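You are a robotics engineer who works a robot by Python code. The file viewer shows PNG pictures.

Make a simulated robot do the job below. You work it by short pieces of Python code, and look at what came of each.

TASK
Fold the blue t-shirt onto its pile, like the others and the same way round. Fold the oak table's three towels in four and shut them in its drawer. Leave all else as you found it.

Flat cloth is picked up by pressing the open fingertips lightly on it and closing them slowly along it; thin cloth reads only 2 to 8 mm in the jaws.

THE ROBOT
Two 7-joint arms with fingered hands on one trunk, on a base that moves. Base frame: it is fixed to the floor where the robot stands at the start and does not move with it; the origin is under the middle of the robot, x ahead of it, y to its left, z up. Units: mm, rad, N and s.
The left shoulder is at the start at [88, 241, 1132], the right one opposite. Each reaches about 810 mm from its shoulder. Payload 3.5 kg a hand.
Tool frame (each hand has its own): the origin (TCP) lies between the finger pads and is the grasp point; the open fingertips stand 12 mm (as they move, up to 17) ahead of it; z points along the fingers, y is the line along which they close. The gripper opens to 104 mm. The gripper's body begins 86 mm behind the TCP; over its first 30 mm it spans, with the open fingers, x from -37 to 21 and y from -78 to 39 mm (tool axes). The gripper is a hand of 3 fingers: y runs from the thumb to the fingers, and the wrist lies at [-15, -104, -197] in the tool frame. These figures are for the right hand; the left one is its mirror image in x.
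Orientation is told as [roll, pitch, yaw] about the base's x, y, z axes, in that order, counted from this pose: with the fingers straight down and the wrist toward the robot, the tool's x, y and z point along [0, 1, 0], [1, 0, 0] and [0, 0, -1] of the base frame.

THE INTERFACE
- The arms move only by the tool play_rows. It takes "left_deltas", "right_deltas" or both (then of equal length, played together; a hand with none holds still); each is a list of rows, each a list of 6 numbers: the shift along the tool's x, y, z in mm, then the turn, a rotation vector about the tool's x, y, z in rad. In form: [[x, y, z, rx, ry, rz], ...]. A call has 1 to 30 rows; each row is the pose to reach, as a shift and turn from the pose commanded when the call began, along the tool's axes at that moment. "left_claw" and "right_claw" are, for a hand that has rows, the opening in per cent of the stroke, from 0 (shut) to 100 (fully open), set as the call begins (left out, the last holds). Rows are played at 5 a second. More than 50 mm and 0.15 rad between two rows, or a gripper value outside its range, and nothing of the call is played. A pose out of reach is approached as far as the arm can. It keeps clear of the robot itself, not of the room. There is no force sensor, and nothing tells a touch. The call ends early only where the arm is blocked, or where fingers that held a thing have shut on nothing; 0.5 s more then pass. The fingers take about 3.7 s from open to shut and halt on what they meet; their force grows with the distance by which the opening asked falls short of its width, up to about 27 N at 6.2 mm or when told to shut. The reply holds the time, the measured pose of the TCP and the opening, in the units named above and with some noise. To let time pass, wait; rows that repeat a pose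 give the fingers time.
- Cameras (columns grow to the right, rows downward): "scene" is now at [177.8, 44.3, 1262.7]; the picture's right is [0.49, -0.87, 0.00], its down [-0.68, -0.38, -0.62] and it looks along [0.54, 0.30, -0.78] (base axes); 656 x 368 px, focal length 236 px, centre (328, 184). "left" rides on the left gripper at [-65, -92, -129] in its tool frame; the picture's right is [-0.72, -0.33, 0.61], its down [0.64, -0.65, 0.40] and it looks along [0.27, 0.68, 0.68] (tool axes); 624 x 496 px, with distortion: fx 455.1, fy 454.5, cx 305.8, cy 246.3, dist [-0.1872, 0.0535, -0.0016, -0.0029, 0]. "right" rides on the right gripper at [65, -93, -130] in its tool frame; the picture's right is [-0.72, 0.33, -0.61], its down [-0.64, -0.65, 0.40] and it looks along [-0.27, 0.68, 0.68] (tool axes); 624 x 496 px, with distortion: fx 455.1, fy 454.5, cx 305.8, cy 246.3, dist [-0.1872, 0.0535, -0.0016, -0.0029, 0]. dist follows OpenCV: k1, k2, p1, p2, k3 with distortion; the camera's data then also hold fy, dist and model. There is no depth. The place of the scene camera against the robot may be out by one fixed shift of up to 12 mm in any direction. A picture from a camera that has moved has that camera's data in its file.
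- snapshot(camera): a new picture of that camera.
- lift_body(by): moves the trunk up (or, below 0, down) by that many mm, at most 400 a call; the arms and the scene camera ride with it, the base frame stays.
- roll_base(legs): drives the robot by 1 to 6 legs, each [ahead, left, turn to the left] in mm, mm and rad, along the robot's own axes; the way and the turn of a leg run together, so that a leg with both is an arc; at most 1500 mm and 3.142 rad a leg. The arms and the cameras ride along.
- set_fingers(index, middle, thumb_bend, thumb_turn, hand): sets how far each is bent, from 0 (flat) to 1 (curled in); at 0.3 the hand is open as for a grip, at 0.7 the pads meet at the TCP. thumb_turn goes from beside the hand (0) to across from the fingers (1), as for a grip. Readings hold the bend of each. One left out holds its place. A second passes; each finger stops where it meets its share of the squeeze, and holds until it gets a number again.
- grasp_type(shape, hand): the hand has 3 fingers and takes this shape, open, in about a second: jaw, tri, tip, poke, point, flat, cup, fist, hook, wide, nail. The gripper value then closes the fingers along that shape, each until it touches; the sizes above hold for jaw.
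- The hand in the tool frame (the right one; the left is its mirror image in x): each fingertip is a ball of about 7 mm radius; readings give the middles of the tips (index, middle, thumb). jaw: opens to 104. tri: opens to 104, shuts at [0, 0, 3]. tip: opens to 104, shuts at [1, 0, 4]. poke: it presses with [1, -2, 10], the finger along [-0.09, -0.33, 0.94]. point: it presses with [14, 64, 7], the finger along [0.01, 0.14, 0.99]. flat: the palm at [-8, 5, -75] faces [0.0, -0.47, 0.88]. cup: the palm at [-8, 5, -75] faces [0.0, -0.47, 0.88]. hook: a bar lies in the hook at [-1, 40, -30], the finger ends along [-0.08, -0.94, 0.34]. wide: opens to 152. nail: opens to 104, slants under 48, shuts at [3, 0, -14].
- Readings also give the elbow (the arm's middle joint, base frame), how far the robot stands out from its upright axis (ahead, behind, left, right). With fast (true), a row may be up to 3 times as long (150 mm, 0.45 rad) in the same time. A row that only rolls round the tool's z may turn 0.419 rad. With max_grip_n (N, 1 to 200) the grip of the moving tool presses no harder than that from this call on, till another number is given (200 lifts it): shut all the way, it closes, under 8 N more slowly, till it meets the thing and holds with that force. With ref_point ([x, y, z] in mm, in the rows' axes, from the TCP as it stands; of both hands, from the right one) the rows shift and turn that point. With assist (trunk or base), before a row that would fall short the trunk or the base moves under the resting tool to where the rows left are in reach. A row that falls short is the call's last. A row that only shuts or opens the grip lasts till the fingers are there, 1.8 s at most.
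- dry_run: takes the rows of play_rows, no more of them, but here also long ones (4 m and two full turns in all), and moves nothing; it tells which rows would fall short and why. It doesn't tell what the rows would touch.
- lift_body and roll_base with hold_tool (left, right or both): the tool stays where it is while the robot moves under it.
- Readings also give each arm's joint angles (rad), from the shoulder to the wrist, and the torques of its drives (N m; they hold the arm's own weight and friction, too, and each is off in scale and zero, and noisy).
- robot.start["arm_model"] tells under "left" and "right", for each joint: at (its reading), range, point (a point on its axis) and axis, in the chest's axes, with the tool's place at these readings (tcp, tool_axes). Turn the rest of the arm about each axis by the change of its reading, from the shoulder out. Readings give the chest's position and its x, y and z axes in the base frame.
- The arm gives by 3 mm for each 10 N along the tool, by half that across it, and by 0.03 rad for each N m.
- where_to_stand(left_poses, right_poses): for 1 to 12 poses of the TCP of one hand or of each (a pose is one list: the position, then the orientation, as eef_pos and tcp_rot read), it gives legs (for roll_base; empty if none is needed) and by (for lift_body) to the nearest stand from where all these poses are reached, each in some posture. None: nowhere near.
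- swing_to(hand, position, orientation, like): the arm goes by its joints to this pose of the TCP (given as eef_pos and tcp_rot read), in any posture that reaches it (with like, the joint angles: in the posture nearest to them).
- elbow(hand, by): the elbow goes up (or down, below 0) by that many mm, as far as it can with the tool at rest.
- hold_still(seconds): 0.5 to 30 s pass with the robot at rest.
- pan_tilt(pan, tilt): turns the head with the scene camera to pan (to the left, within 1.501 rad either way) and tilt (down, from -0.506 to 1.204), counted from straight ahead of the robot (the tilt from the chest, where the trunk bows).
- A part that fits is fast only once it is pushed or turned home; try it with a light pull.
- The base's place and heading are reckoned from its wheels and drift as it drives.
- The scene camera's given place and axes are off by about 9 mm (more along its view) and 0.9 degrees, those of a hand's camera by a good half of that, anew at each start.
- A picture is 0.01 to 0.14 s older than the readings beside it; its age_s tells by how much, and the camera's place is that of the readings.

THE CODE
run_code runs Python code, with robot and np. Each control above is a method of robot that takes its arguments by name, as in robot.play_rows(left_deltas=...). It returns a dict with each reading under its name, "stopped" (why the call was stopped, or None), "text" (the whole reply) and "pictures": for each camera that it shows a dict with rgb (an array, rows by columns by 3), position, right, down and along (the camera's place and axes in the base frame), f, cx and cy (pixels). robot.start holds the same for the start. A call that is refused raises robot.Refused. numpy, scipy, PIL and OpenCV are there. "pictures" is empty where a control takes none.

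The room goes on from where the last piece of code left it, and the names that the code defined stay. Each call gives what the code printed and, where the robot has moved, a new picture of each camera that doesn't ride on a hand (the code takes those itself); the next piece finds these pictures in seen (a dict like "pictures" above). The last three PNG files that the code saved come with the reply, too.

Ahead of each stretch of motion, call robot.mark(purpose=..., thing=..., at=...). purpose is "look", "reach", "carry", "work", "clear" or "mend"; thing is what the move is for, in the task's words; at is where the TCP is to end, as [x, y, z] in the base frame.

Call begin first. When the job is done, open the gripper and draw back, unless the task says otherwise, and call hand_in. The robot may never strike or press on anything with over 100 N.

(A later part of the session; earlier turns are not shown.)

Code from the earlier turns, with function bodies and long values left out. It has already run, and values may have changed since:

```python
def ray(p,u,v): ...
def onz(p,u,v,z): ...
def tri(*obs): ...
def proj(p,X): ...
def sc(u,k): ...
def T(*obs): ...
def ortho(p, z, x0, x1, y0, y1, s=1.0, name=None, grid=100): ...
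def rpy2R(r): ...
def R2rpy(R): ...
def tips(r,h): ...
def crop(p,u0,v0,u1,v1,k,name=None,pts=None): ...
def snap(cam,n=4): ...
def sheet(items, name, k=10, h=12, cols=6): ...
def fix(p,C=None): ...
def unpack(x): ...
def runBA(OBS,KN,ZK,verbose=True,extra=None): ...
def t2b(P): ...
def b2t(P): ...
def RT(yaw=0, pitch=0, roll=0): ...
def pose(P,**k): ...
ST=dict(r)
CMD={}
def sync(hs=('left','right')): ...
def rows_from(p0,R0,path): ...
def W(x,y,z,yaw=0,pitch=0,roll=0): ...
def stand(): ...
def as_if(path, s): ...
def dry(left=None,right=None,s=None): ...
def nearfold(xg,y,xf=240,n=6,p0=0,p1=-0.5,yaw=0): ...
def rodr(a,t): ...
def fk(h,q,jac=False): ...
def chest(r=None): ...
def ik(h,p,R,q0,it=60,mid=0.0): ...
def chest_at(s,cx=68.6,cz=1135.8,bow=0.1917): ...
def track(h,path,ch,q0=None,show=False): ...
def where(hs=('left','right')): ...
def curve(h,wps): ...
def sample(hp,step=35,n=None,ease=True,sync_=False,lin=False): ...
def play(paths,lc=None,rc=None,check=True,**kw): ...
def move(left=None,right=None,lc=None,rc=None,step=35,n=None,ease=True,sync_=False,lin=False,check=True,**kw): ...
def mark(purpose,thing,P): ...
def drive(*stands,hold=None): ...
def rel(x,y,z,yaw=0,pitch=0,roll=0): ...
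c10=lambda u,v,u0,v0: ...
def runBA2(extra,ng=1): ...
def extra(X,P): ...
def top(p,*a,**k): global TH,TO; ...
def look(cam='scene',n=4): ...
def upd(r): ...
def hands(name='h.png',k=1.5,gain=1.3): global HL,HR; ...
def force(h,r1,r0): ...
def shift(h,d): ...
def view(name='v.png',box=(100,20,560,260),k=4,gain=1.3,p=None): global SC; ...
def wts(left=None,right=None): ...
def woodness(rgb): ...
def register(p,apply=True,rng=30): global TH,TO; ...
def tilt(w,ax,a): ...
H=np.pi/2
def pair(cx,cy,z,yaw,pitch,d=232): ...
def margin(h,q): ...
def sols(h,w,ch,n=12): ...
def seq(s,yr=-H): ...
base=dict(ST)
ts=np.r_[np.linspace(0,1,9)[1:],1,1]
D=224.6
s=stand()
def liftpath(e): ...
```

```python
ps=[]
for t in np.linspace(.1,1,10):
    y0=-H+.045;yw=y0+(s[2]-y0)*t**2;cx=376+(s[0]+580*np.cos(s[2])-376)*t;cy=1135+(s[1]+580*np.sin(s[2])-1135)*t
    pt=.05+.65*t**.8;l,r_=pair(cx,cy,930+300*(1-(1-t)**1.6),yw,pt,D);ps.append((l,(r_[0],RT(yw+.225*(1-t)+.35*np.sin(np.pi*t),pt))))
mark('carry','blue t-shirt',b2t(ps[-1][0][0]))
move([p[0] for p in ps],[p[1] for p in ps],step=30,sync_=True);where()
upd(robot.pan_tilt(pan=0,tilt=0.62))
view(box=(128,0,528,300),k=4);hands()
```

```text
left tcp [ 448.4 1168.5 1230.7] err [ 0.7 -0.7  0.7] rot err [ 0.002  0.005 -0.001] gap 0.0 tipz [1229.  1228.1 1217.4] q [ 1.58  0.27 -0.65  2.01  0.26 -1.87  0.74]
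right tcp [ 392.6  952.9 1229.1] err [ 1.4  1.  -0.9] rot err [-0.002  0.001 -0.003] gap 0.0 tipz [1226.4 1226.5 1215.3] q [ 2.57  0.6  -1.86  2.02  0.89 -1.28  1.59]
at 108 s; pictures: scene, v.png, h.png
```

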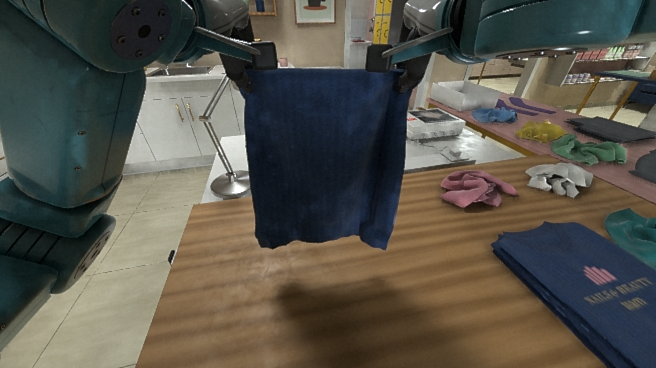

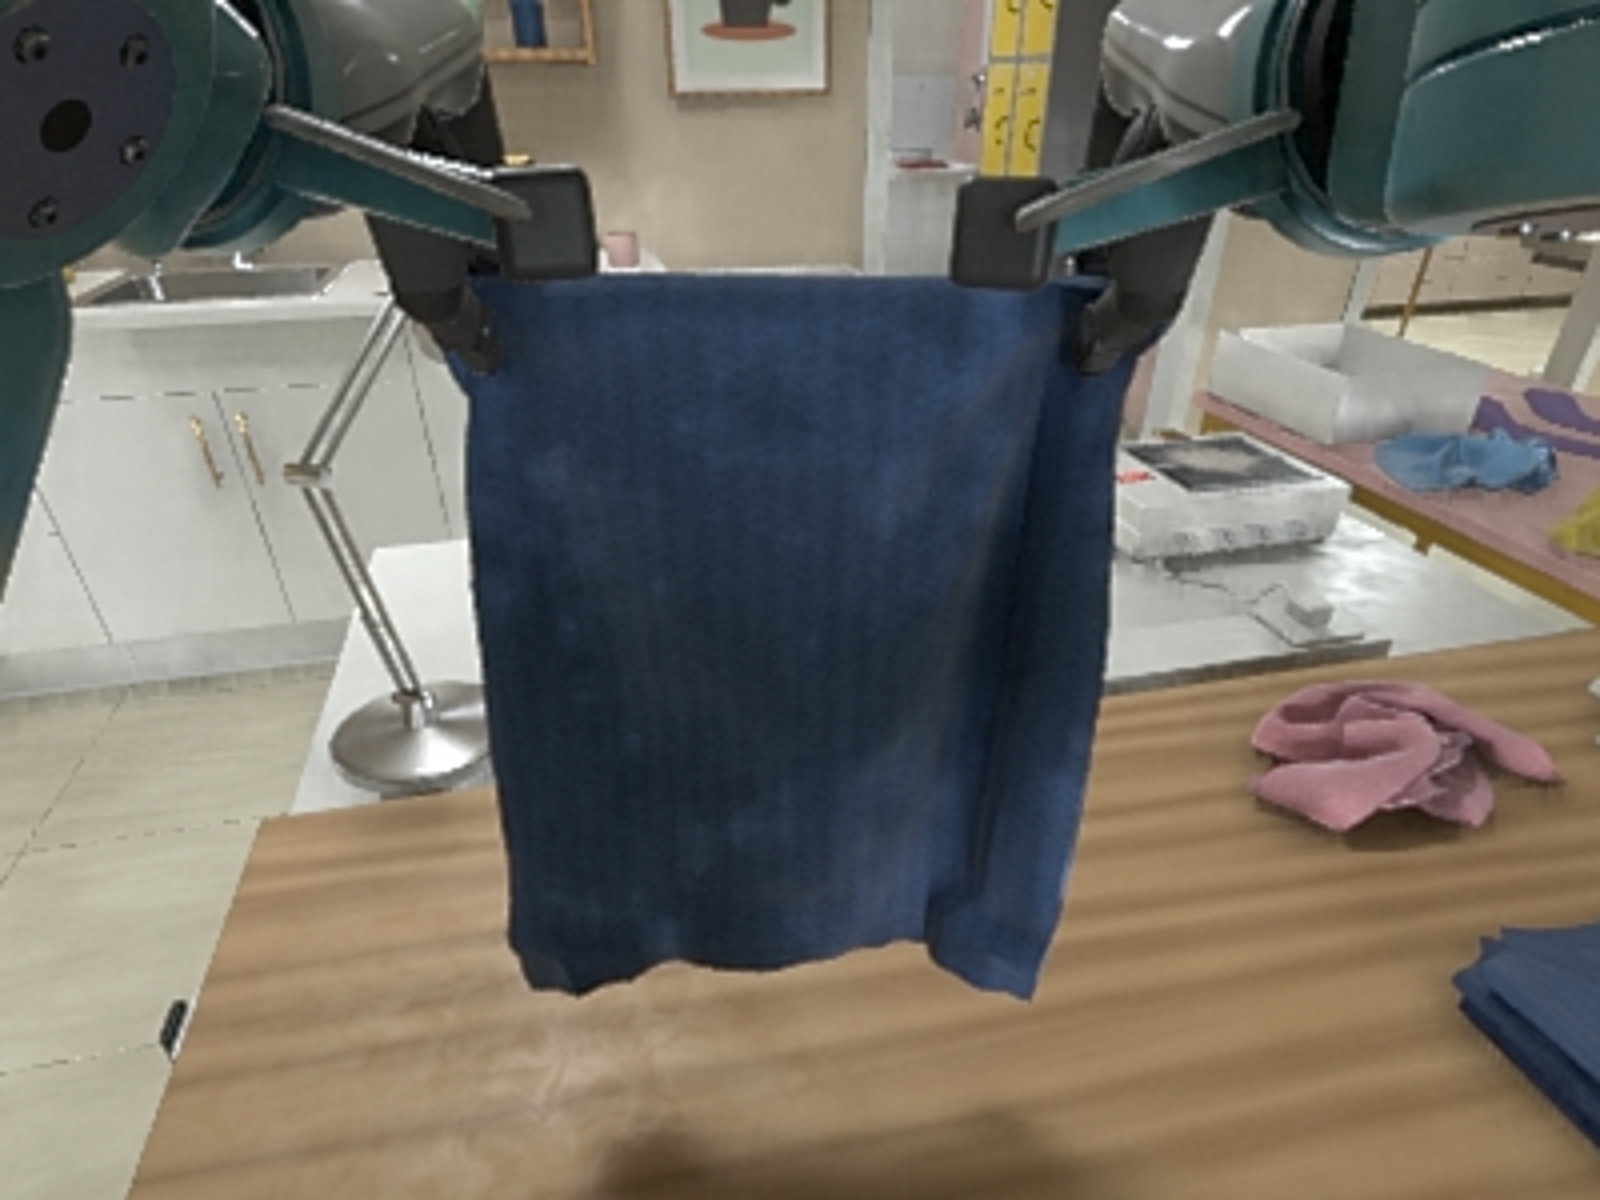

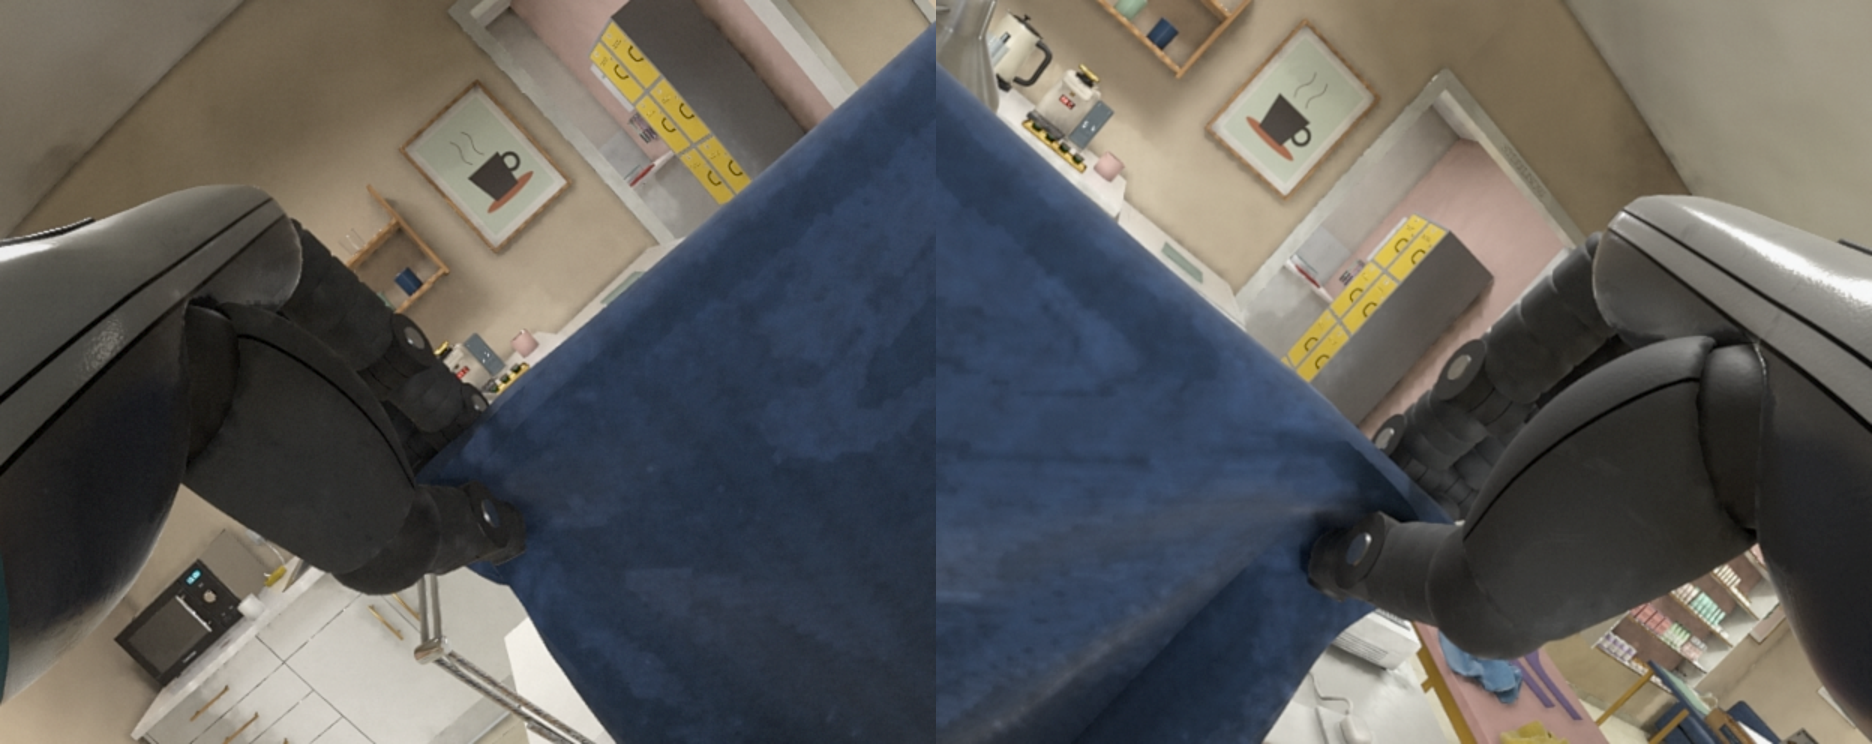

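```python
def onplane(p,u,v,P0,n):
    o,d=ray(fix(p),u,v);return o+d*((P0-o)@n)/(d@n)
mid=(CMD['left'][0]+CMD['right'][0])/2;hd=ST['robot x, y, heading'][2];fw=np.array([np.cos(hd),np.sin(hd),0]);lf=np.array([-np.sin(hd),np.cos(hd),0])
for nm,(u,v) in {'BL':(530,988),'BR':(1032,998),'Bm':(750,968),'top':(780,274),'L':(466,460),'R':(1115,450),'L2':(500,800),'R2':(1088,800)}.items():
    X=onplane(SC,128+sc(u,4),sc(v,4),mid-5*fw,fw);print(nm,round((X-mid)@lf),round(X[2]-mid[2]))
mark('carry','blue t-shirt',[210,617,1230])
drive((-370,505,0))
view(box=(0,0,656,368),k=3);register(SC);sync();where();print(stand());top(SC,835,-50,450,300,750,2,'o1.png',grid=50,gain=1.3)
```

```text
BL 159 -369
BR -135 -374
Bm 29 -350
top 4 10
L 130 -56
R -125 -53
L2 149 -228
R2 -143 -227
stand [-365.123  509.573    0.049]
reg [ 0.1459 14.8463  0.016 ] {'far': (35, -0.2), 'left': (4, 21.4), 'right': (34, 0.1)}
left tcp [ 217.   635.6 1230.3] err [0. 0. 0.] rot err [0. 0. 0.] gap 0.0 tipz [1229.1 1227.6 1218.3] q [ 1.58  0.28 -0.65  2.01  0.26 -1.87  0.74]
right tcp [ 222.6  412.5 1229.1] err [0. 0. 0.] rot err [0. 0. 0.] gap 0.0 tipz [1226.4 1226.5 1215.3] q [ 2.57  0.6  -1.86  2.02  0.89 -1.28  1.59]
[-365.4526  505.3608    0.0327]
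at 112 s; pictures: scene, v.png, o1.png
```

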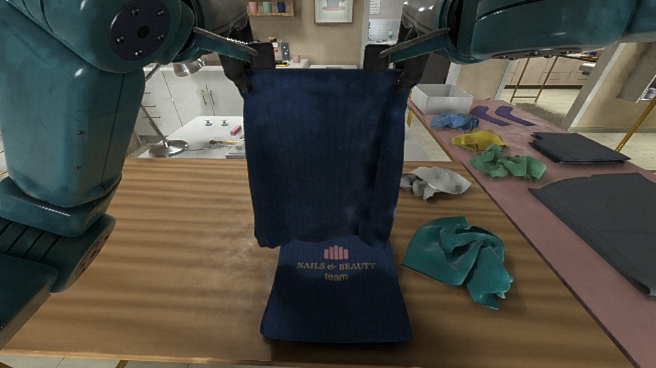

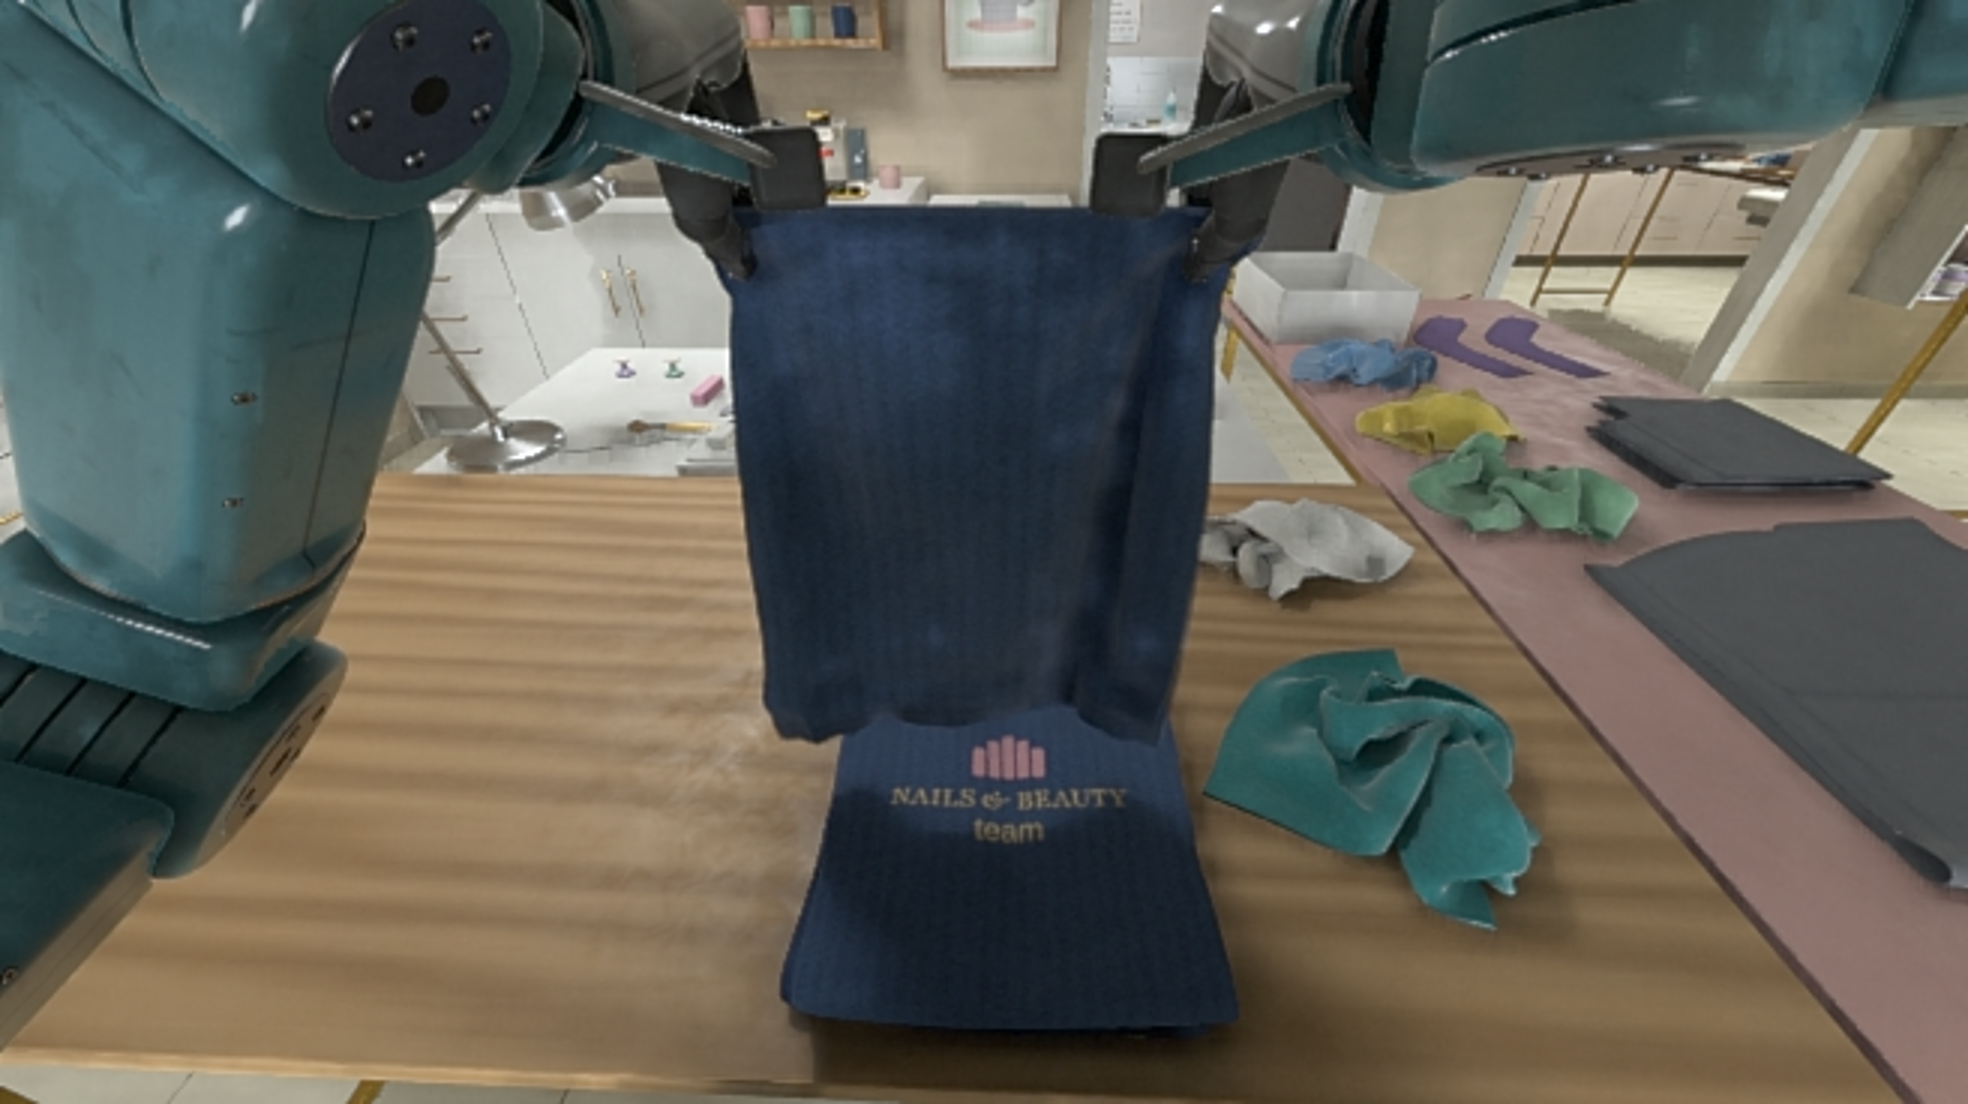

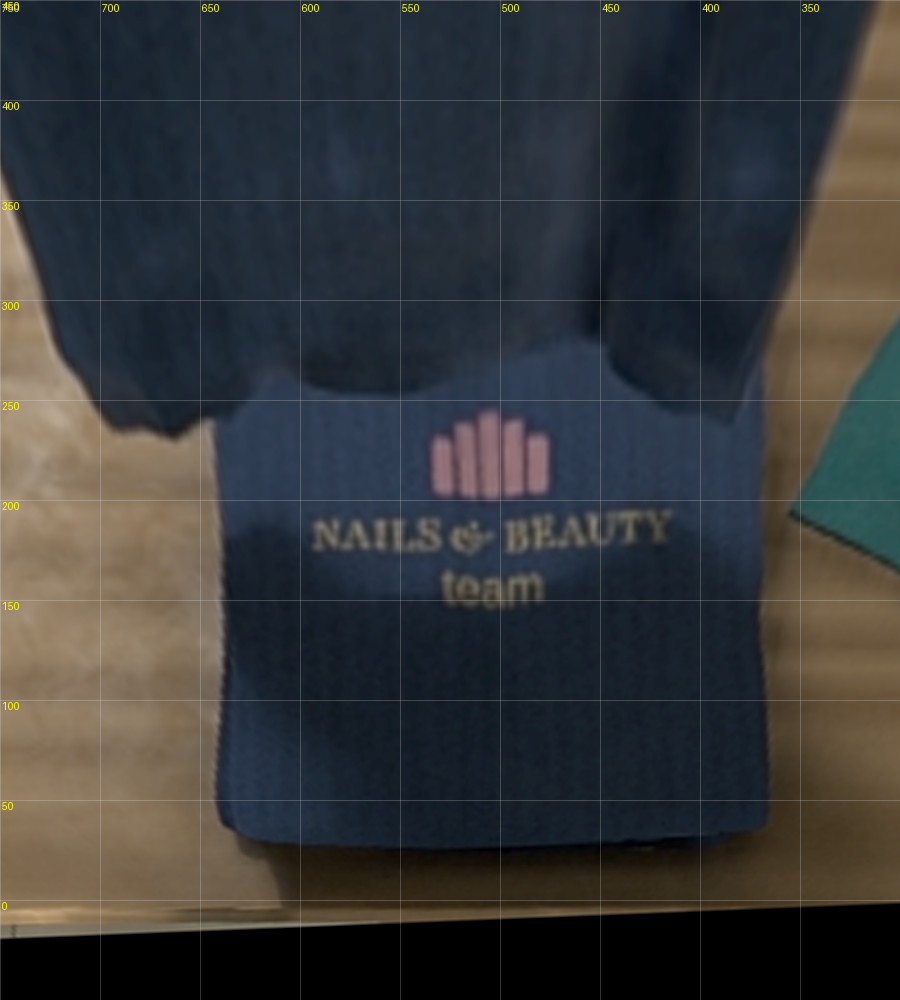

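```python
lay=[(330,1225,.7),(405,1192,.7),(365,1160,.72),(305,1115,.76),(238,1050,.82),(172,985,.88),(112,925,.94),(72,884,.98),(46,864,1.0)]
ps=[pair(x,501,z,0,p,D) for x,z,p in lay]
print(dry([p[0] for p in ps],[p[1] for p in ps]).split('left fingertips')[0])
mark('carry','blue t-shirt',[46,613,864])
move([p[0] for p in ps[:2]],[p[1] for p in ps[:2]],step=25,sync_=True)
move([p[0] for p in ps[2:6]],[p[1] for p in ps[2:6]],step=22,sync_=True);where()
view(box=(128,60,528,368),k=4);hands()
```

```text
every row is in reach

left tcp [172.2 613.3 984.8] err [ 0.2  0.  -0.2] rot err [-0.     0.003  0.001] gap 0.0 tipz [984.1 982.8 970.7] q [ 0.81  0.49 -1.03  2.33 -0.55 -1.45  1.06]
right tcp [172.  388.9 984.8] err [-0.   0.2 -0.2] rot err [-0.     0.001  0.001] gap 0.0 tipz [983.6 982.6 969.4] q [ 1.9   0.6  -2.16  2.4  -0.15 -1.82  2.02]
at 120 s; pictures: scene, v.png, h.png
```

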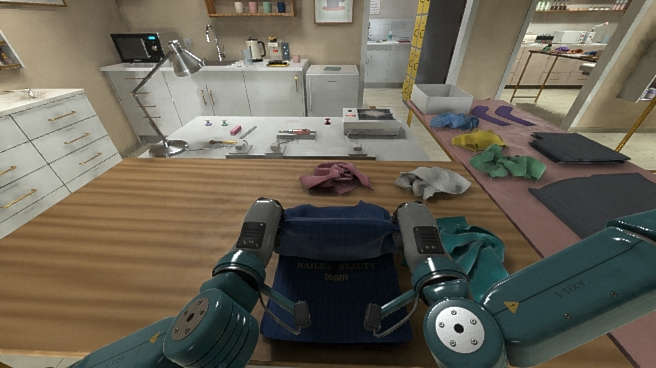

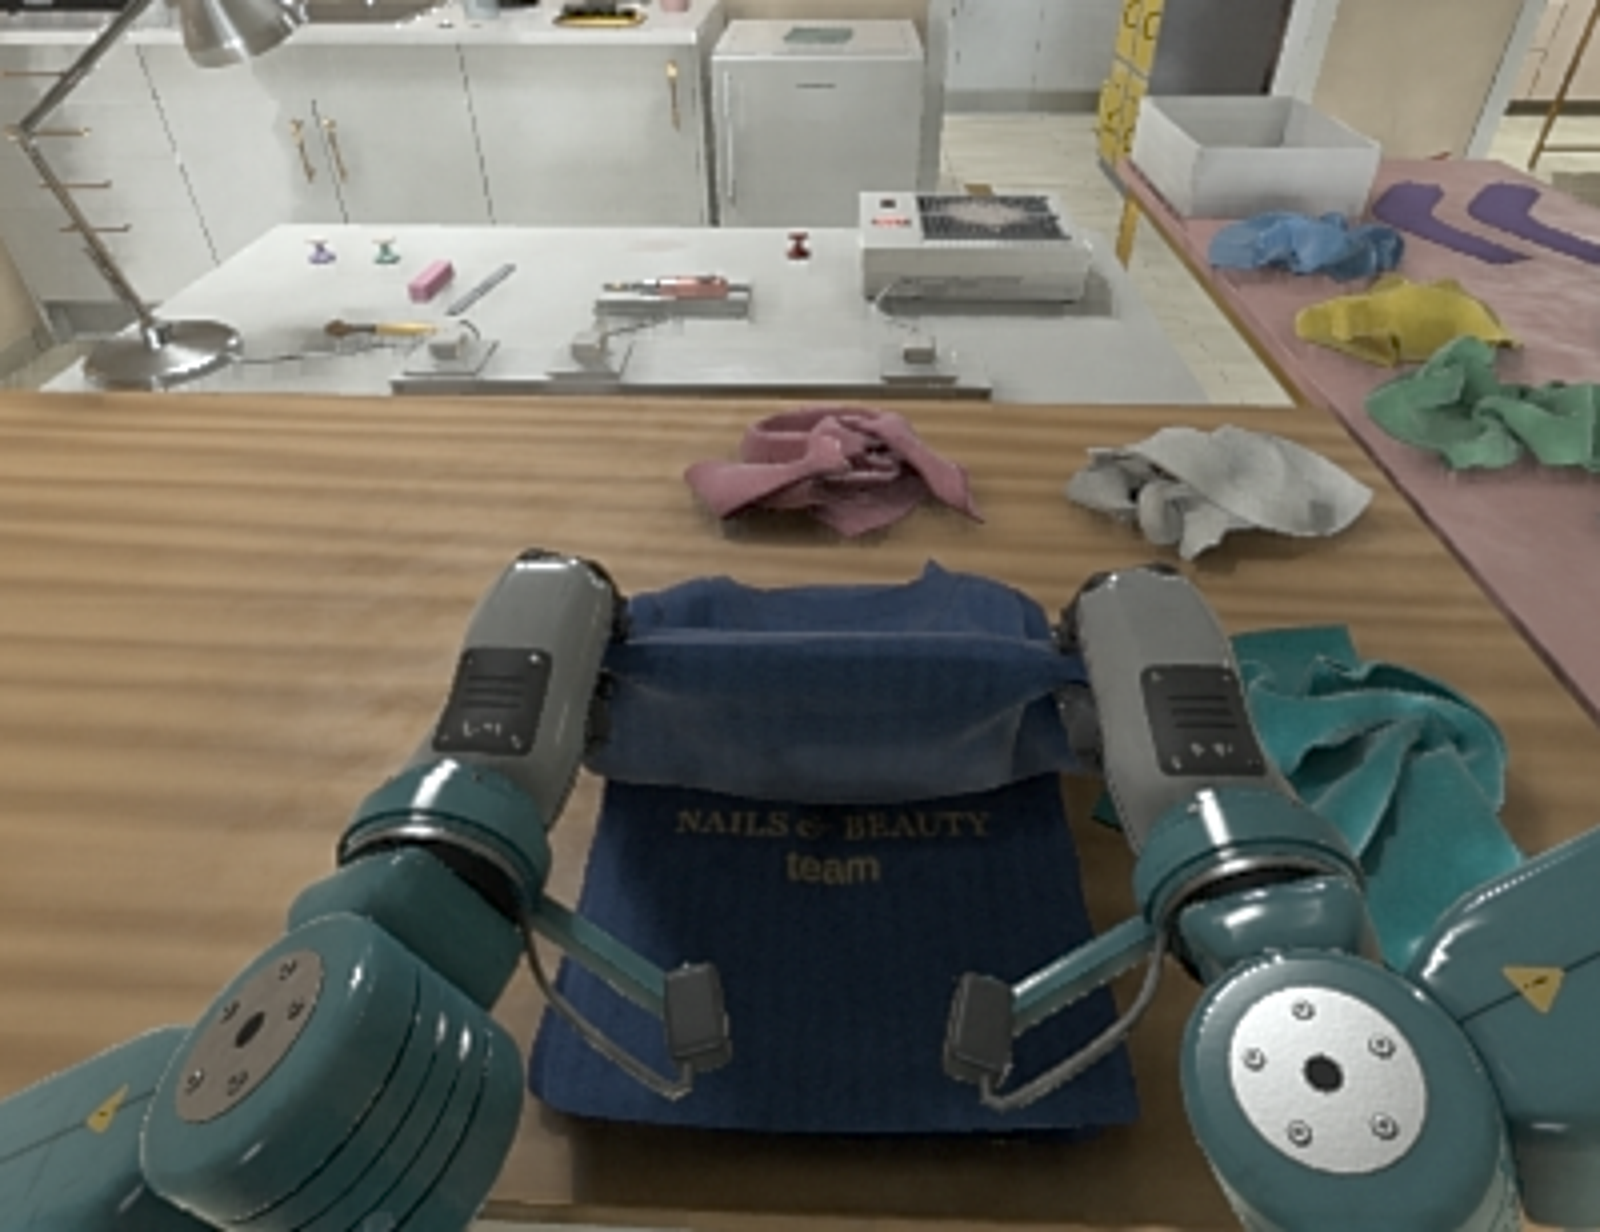

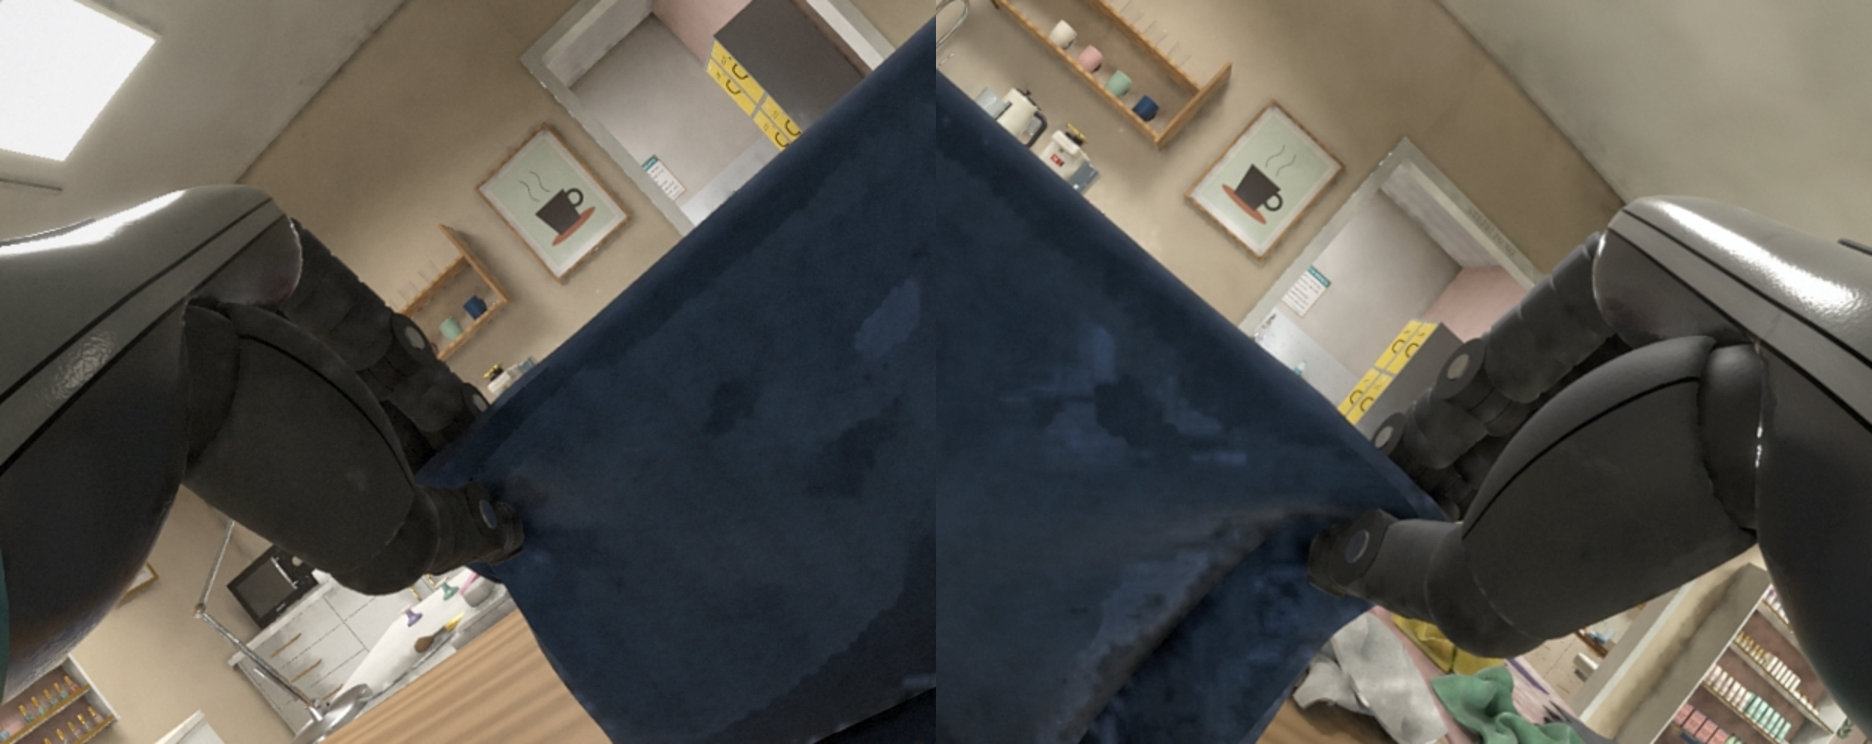

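```python
move([p[0] for p in ps[6:]],[p[1] for p in ps[6:]],step=20,sync_=True);where();print(ST['left_elbow'],ST['right_elbow'])
upd(robot.pan_tilt(pan=0,tilt=0.9))
view(box=(178,20,478,300),k=5);top(SC,855,-50,450,300,750,2,'o1.png',grid=50,gain=1.5);hands()
```

```text
left tcp [ 46.8 613.2 864.6] err [ 0.8 -0.1  0.6] rot err [-0.005  0.     0.002] gap 0.0 tipz [863.7 863.7 849.2] q [ 0.39  0.62 -1.38  2.27 -1.32 -1.41  1.46]
right tcp [ 45.8 388.4 864.3] err [-0.2 -0.3  0.3] rot err [ 0.002 -0.003  0.001] gap 0.0 tipz [863.6 861.6 848. ] q [ 1.    0.63 -2.05  2.32 -1.12 -1.97  1.68]
[173.0, 811.0, 876.0] [523.0, 92.0, 944.0]
at 126 s; pictures: scene, v.png, o1.png, h.png
```

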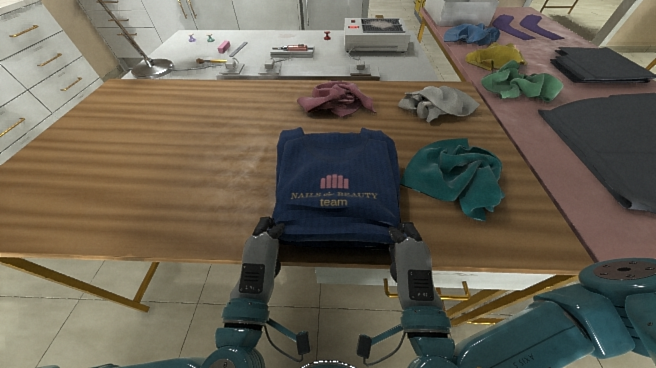

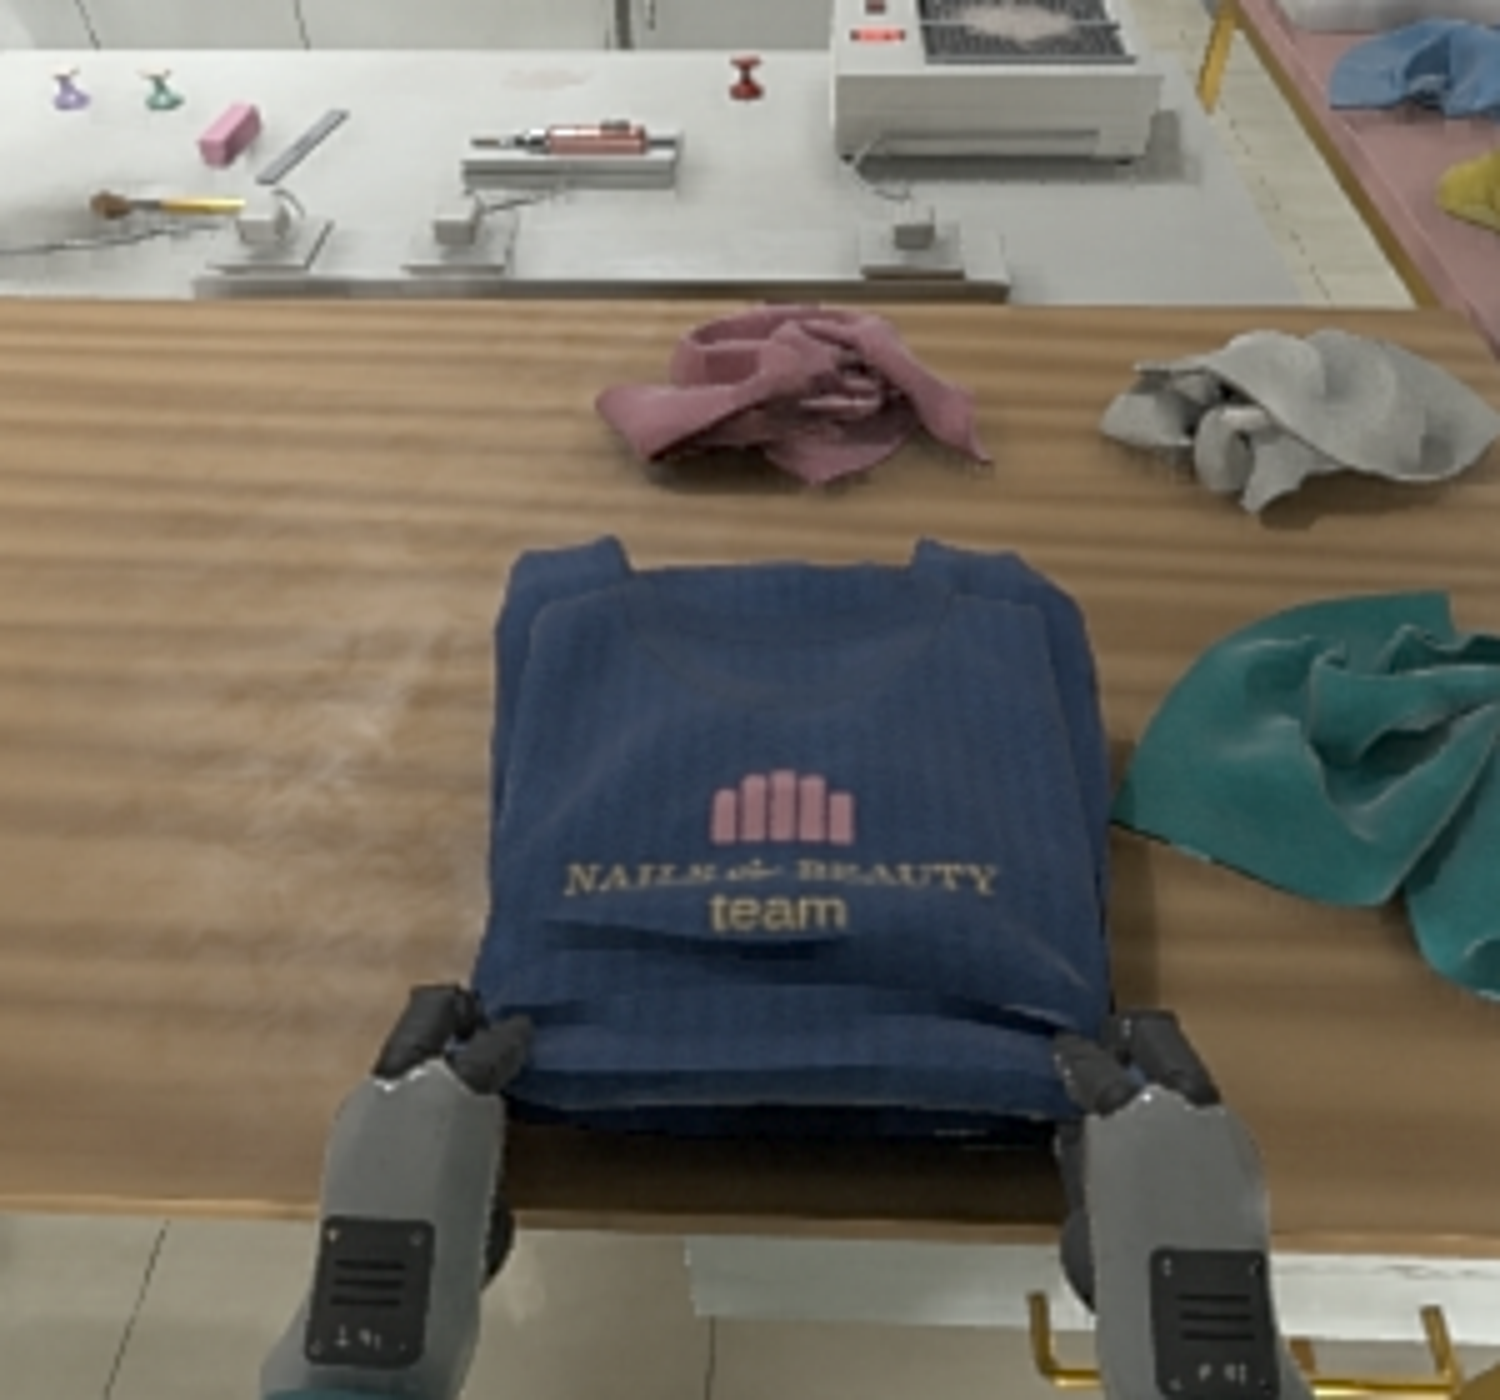

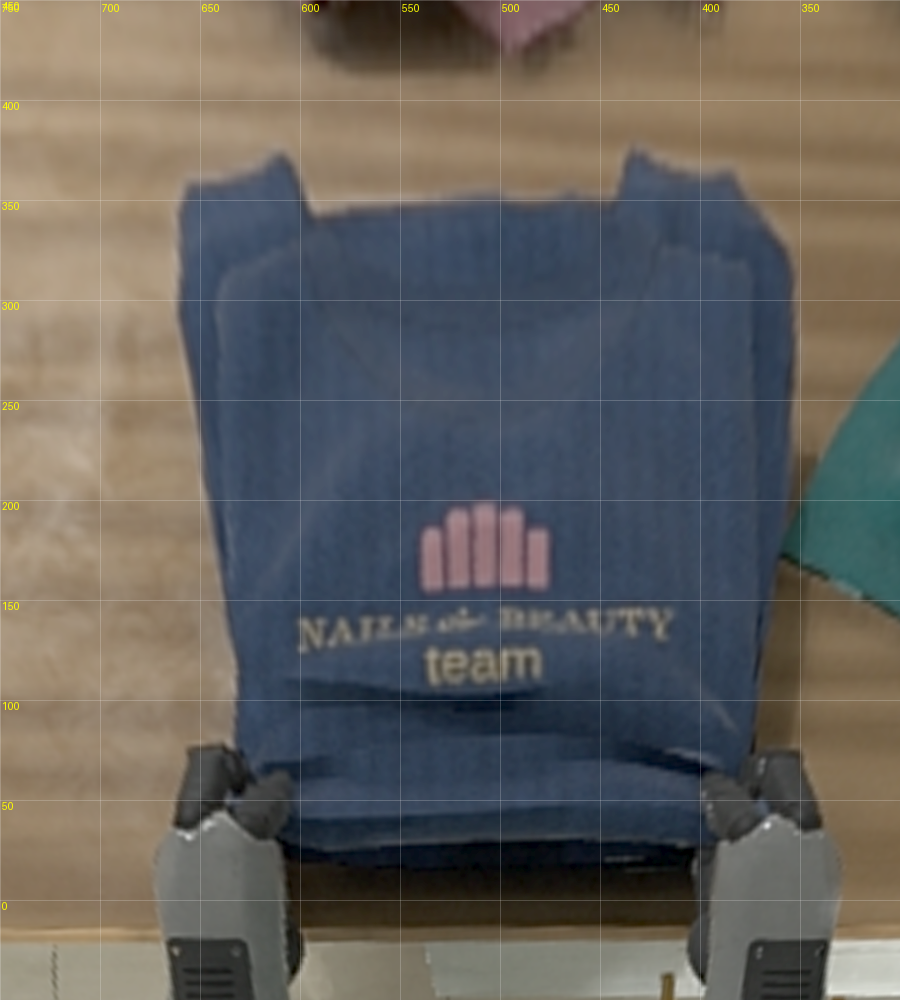

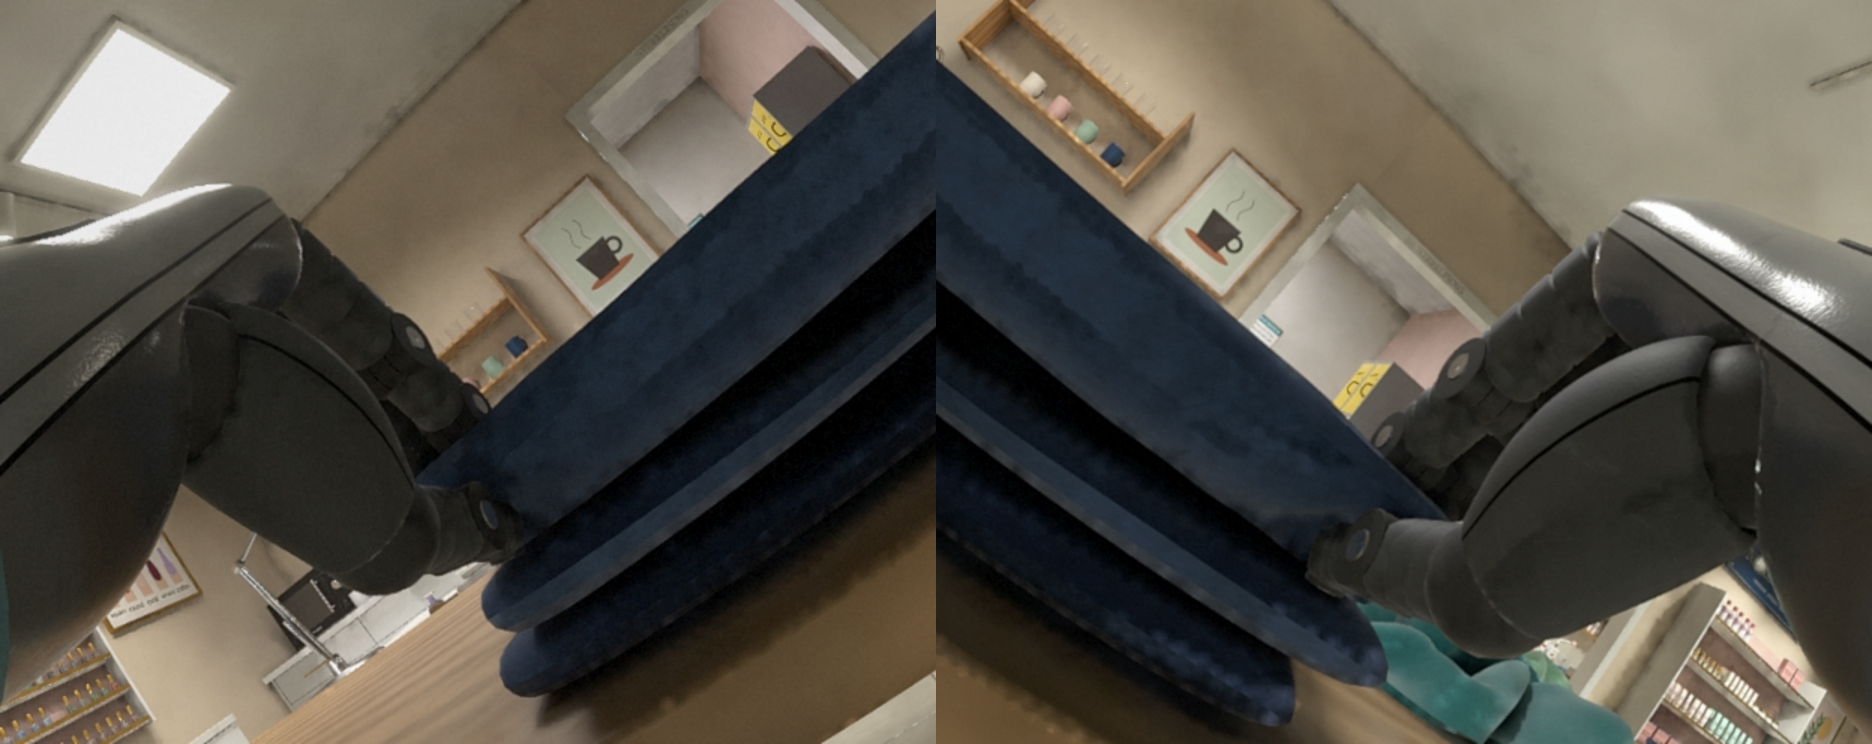

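```python
l,r_=pair(33,500,862,0,.97,D+4);move([l],[r_],n=3)
mark('clear','blue t-shirt',[-20,625,885])
a=[pair(31,500,866,0,.95,D+4),pair(20,500,868,0,.9,D+8),pair(-12,500,870,0,.8,D+20),pair(-10,500,900,0,.5,D+80)]
move([p[0] for p in a],[p[1] for p in a],lc=30,rc=30,step=14,sync_=True);where()
view(box=(178,20,478,300),k=5);top(SC,850,-50,450,300,750,2,'o1.png',grid=50,gain=1.5);hands()
```

```text
left hand would fall short: row 2, 3, 4, 5, 6, 7, 8, 9, 10, 11, 12, 13, 14 (row 2: the arm would meet the robot's body; short by 6.0 mm and 0.035 rad; the last pose is in reach with the trunk moved by 100.0 mm; with assist the robot looks for a place from which the rows are in reach)
right hand would fall short: row 3, 4, 5, 6, 7, 8, 9, 10, 11, 12, 13, 14 (row 3: the arm would meet the robot's body; short by 9.0 mm and 0.035 rad; the last pose is in reach with the trunk moved by 100.0 mm; with assist the robot looks for a place from which the rows are in reach)
left fingertips at the last pose, as now bent (base frame): [[455.0, 623.0, 897.0], [451.0, 641.0, 896.0], [436.0, 627.0, 889.0]]
right fingertips at the last pose, as now bent (base frame): [[534.0, 341.0, 898.0], [537.0, 325.0, 896.0], [518.0, 335.0, 890.0]]
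Traceback (most recent call last):
  File "code59", line 5, in <module>
    move([p[0] for p in a],[p[1] for p in a],lc=30,rc=30,step=14,sync_=True);where()
    ~~~~^^^^^^^^^^^^^^^^^^^^^^^^^^^^^^^^^^^^^^^^^^^^^^^^^^^^^^^^^^^^^^^^^^^^
  File "code16", line 59, in move
    return play(sample(hp,step,n,ease,sync_,lin),lc,rc,check,**kw)
  File "code16", line 46, in play
    if 'short' in t and 'would fall short' in t: print(t);raise RuntimeError('dry run falls short')
                                                          ^^^^^^^^^^^^^^^^^^^^^^^^^^^^^^^^^^^^^^^^^
RuntimeError: dry run falls short
at 127 s; pictures: scene
```

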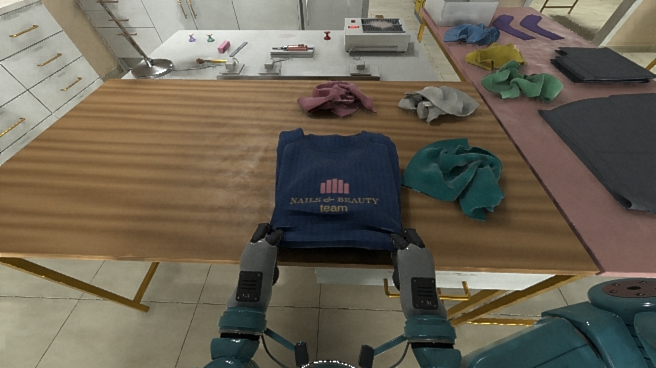

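```python
mark('clear','blue t-shirt',[40,730,900])
a=[pair(33,500,866,0,.95,D+8),pair(32,500,868,0,.92,D+30),pair(25,500,868,0,.85,D+120),pair(45,500,905,0,.45,D+240)]
move([p[0] for p in a],[p[1] for p in a],lc=30,rc=30,step=16,sync_=True);where()
view(box=(178,20,478,300),k=5);top(SC,850,-50,450,300,750,2,'o1.png',grid=50,gain=1.5);hands()
```

```text
left hand would fall short: row 2, 3, 7, 8, 9, 10, 11, 12, 13, 14, 15, 16 (row 2: the arm would meet the robot's body; short by 6.0 mm and 0.017 rad; the last pose is in reach with the trunk moved by 100.0 mm; with assist the robot looks for a place from which the rows are in reach)
right hand would fall short: row 6, 7, 8, 9, 10, 11, 12, 13, 14, 15, 16 (row 6: joint 4 at its end (1 is at the shoulder); short by 12.0 mm and 0.035 rad; the last pose is in reach with the trunk moved by 100.0 mm; with assist the robot looks for a place from which the rows are in reach)
left fingertips at the last pose, as now bent (base frame): [[486.0, 715.0, 902.0], [483.0, 733.0, 901.0], [466.0, 719.0, 895.0]]
right fingertips at the last pose, as now bent (base frame): [[608.0, 279.0, 903.0], [612.0, 262.0, 901.0], [592.0, 272.0, 895.0]]
Traceback (most recent call last):
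  File "code60", line 4, in <module>
    move([p[0] for p in a],[p[1] for p in a],lc=30,rc=30,step=16,sync_=True);where()
    ~~~~^^^^^^^^^^^^^^^^^^^^^^^^^^^^^^^^^^^^^^^^^^^^^^^^^^^^^^^^^^^^^^^^^^^^
  File "code16", line 59, in move
    return play(sample(hp,step,n,ease,sync_,lin),lc,rc,check,**kw)
  File "code16", line 46, in play
    if 'short' in t and 'would fall short' in t: print(t);raise RuntimeError('dry run falls short')
                                                          ^^^^^^^^^^^^^^^^^^^^^^^^^^^^^^^^^^^^^^^^^
RuntimeError: dry run falls short
at 127 s; pictures: scene
```

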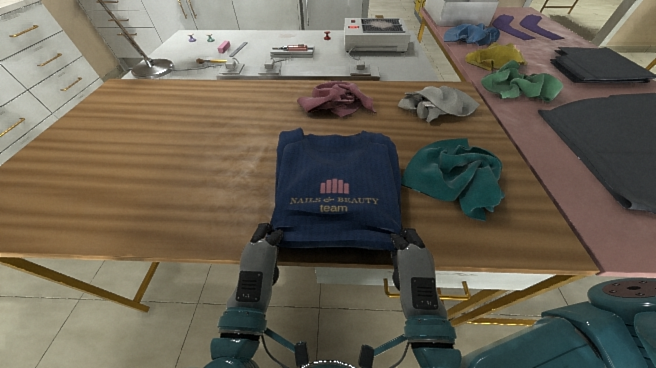

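```python
mark('clear','blue t-shirt',[-45,615,866])
l,r_=pair(35,500,866,0,.97,D+6);move([l],[r_],lc=25,rc=25,n=4);where()
s=stand();drive((s[0]-75,s[1],s[2]));where()
view(box=(178,20,478,300),k=5);top(SC,850,-50,450,300,750,2,'o1.png',grid=50,gain=1.5);hands()
```

```text
left tcp [ 35.  615.3 866.2] err [-0.  -0.   0.2] rot err [-0.002 -0.001  0.002] gap 20.7 tipz [878.6 880.  856.5] q [ 0.37  0.63 -1.39  2.32 -1.31 -1.42  1.42]
right tcp [ 34.3 385.  865.8] err [-0.7  0.3 -0.2] rot err [ 0.003 -0.003  0.001] gap 20.7 tipz [879.  879.4 856. ] q [ 0.8   0.7  -1.86  2.37 -1.2  -1.84  1.58]
stand [-437.717  505.055    0.033]
left tcp [-42.2 617.5 866.2] err [0. 0. 0.] rot err [0. 0. 0.] gap 24.6 tipz [880.3 880.7 847. ] q [ 0.37  0.63 -1.39  2.32 -1.31 -1.42  1.42]
right tcp [-42.2 386.9 866.8] err [0. 0. 0.] rot err [0. 0. 0.] gap 25.4 tipz [881.2 880.9 847.6] q [ 0.8   0.7  -1.86  2.37 -1.2  -1.84  1.58]
at 130 s; pictures: scene, v.png, o1.png, h.png
```

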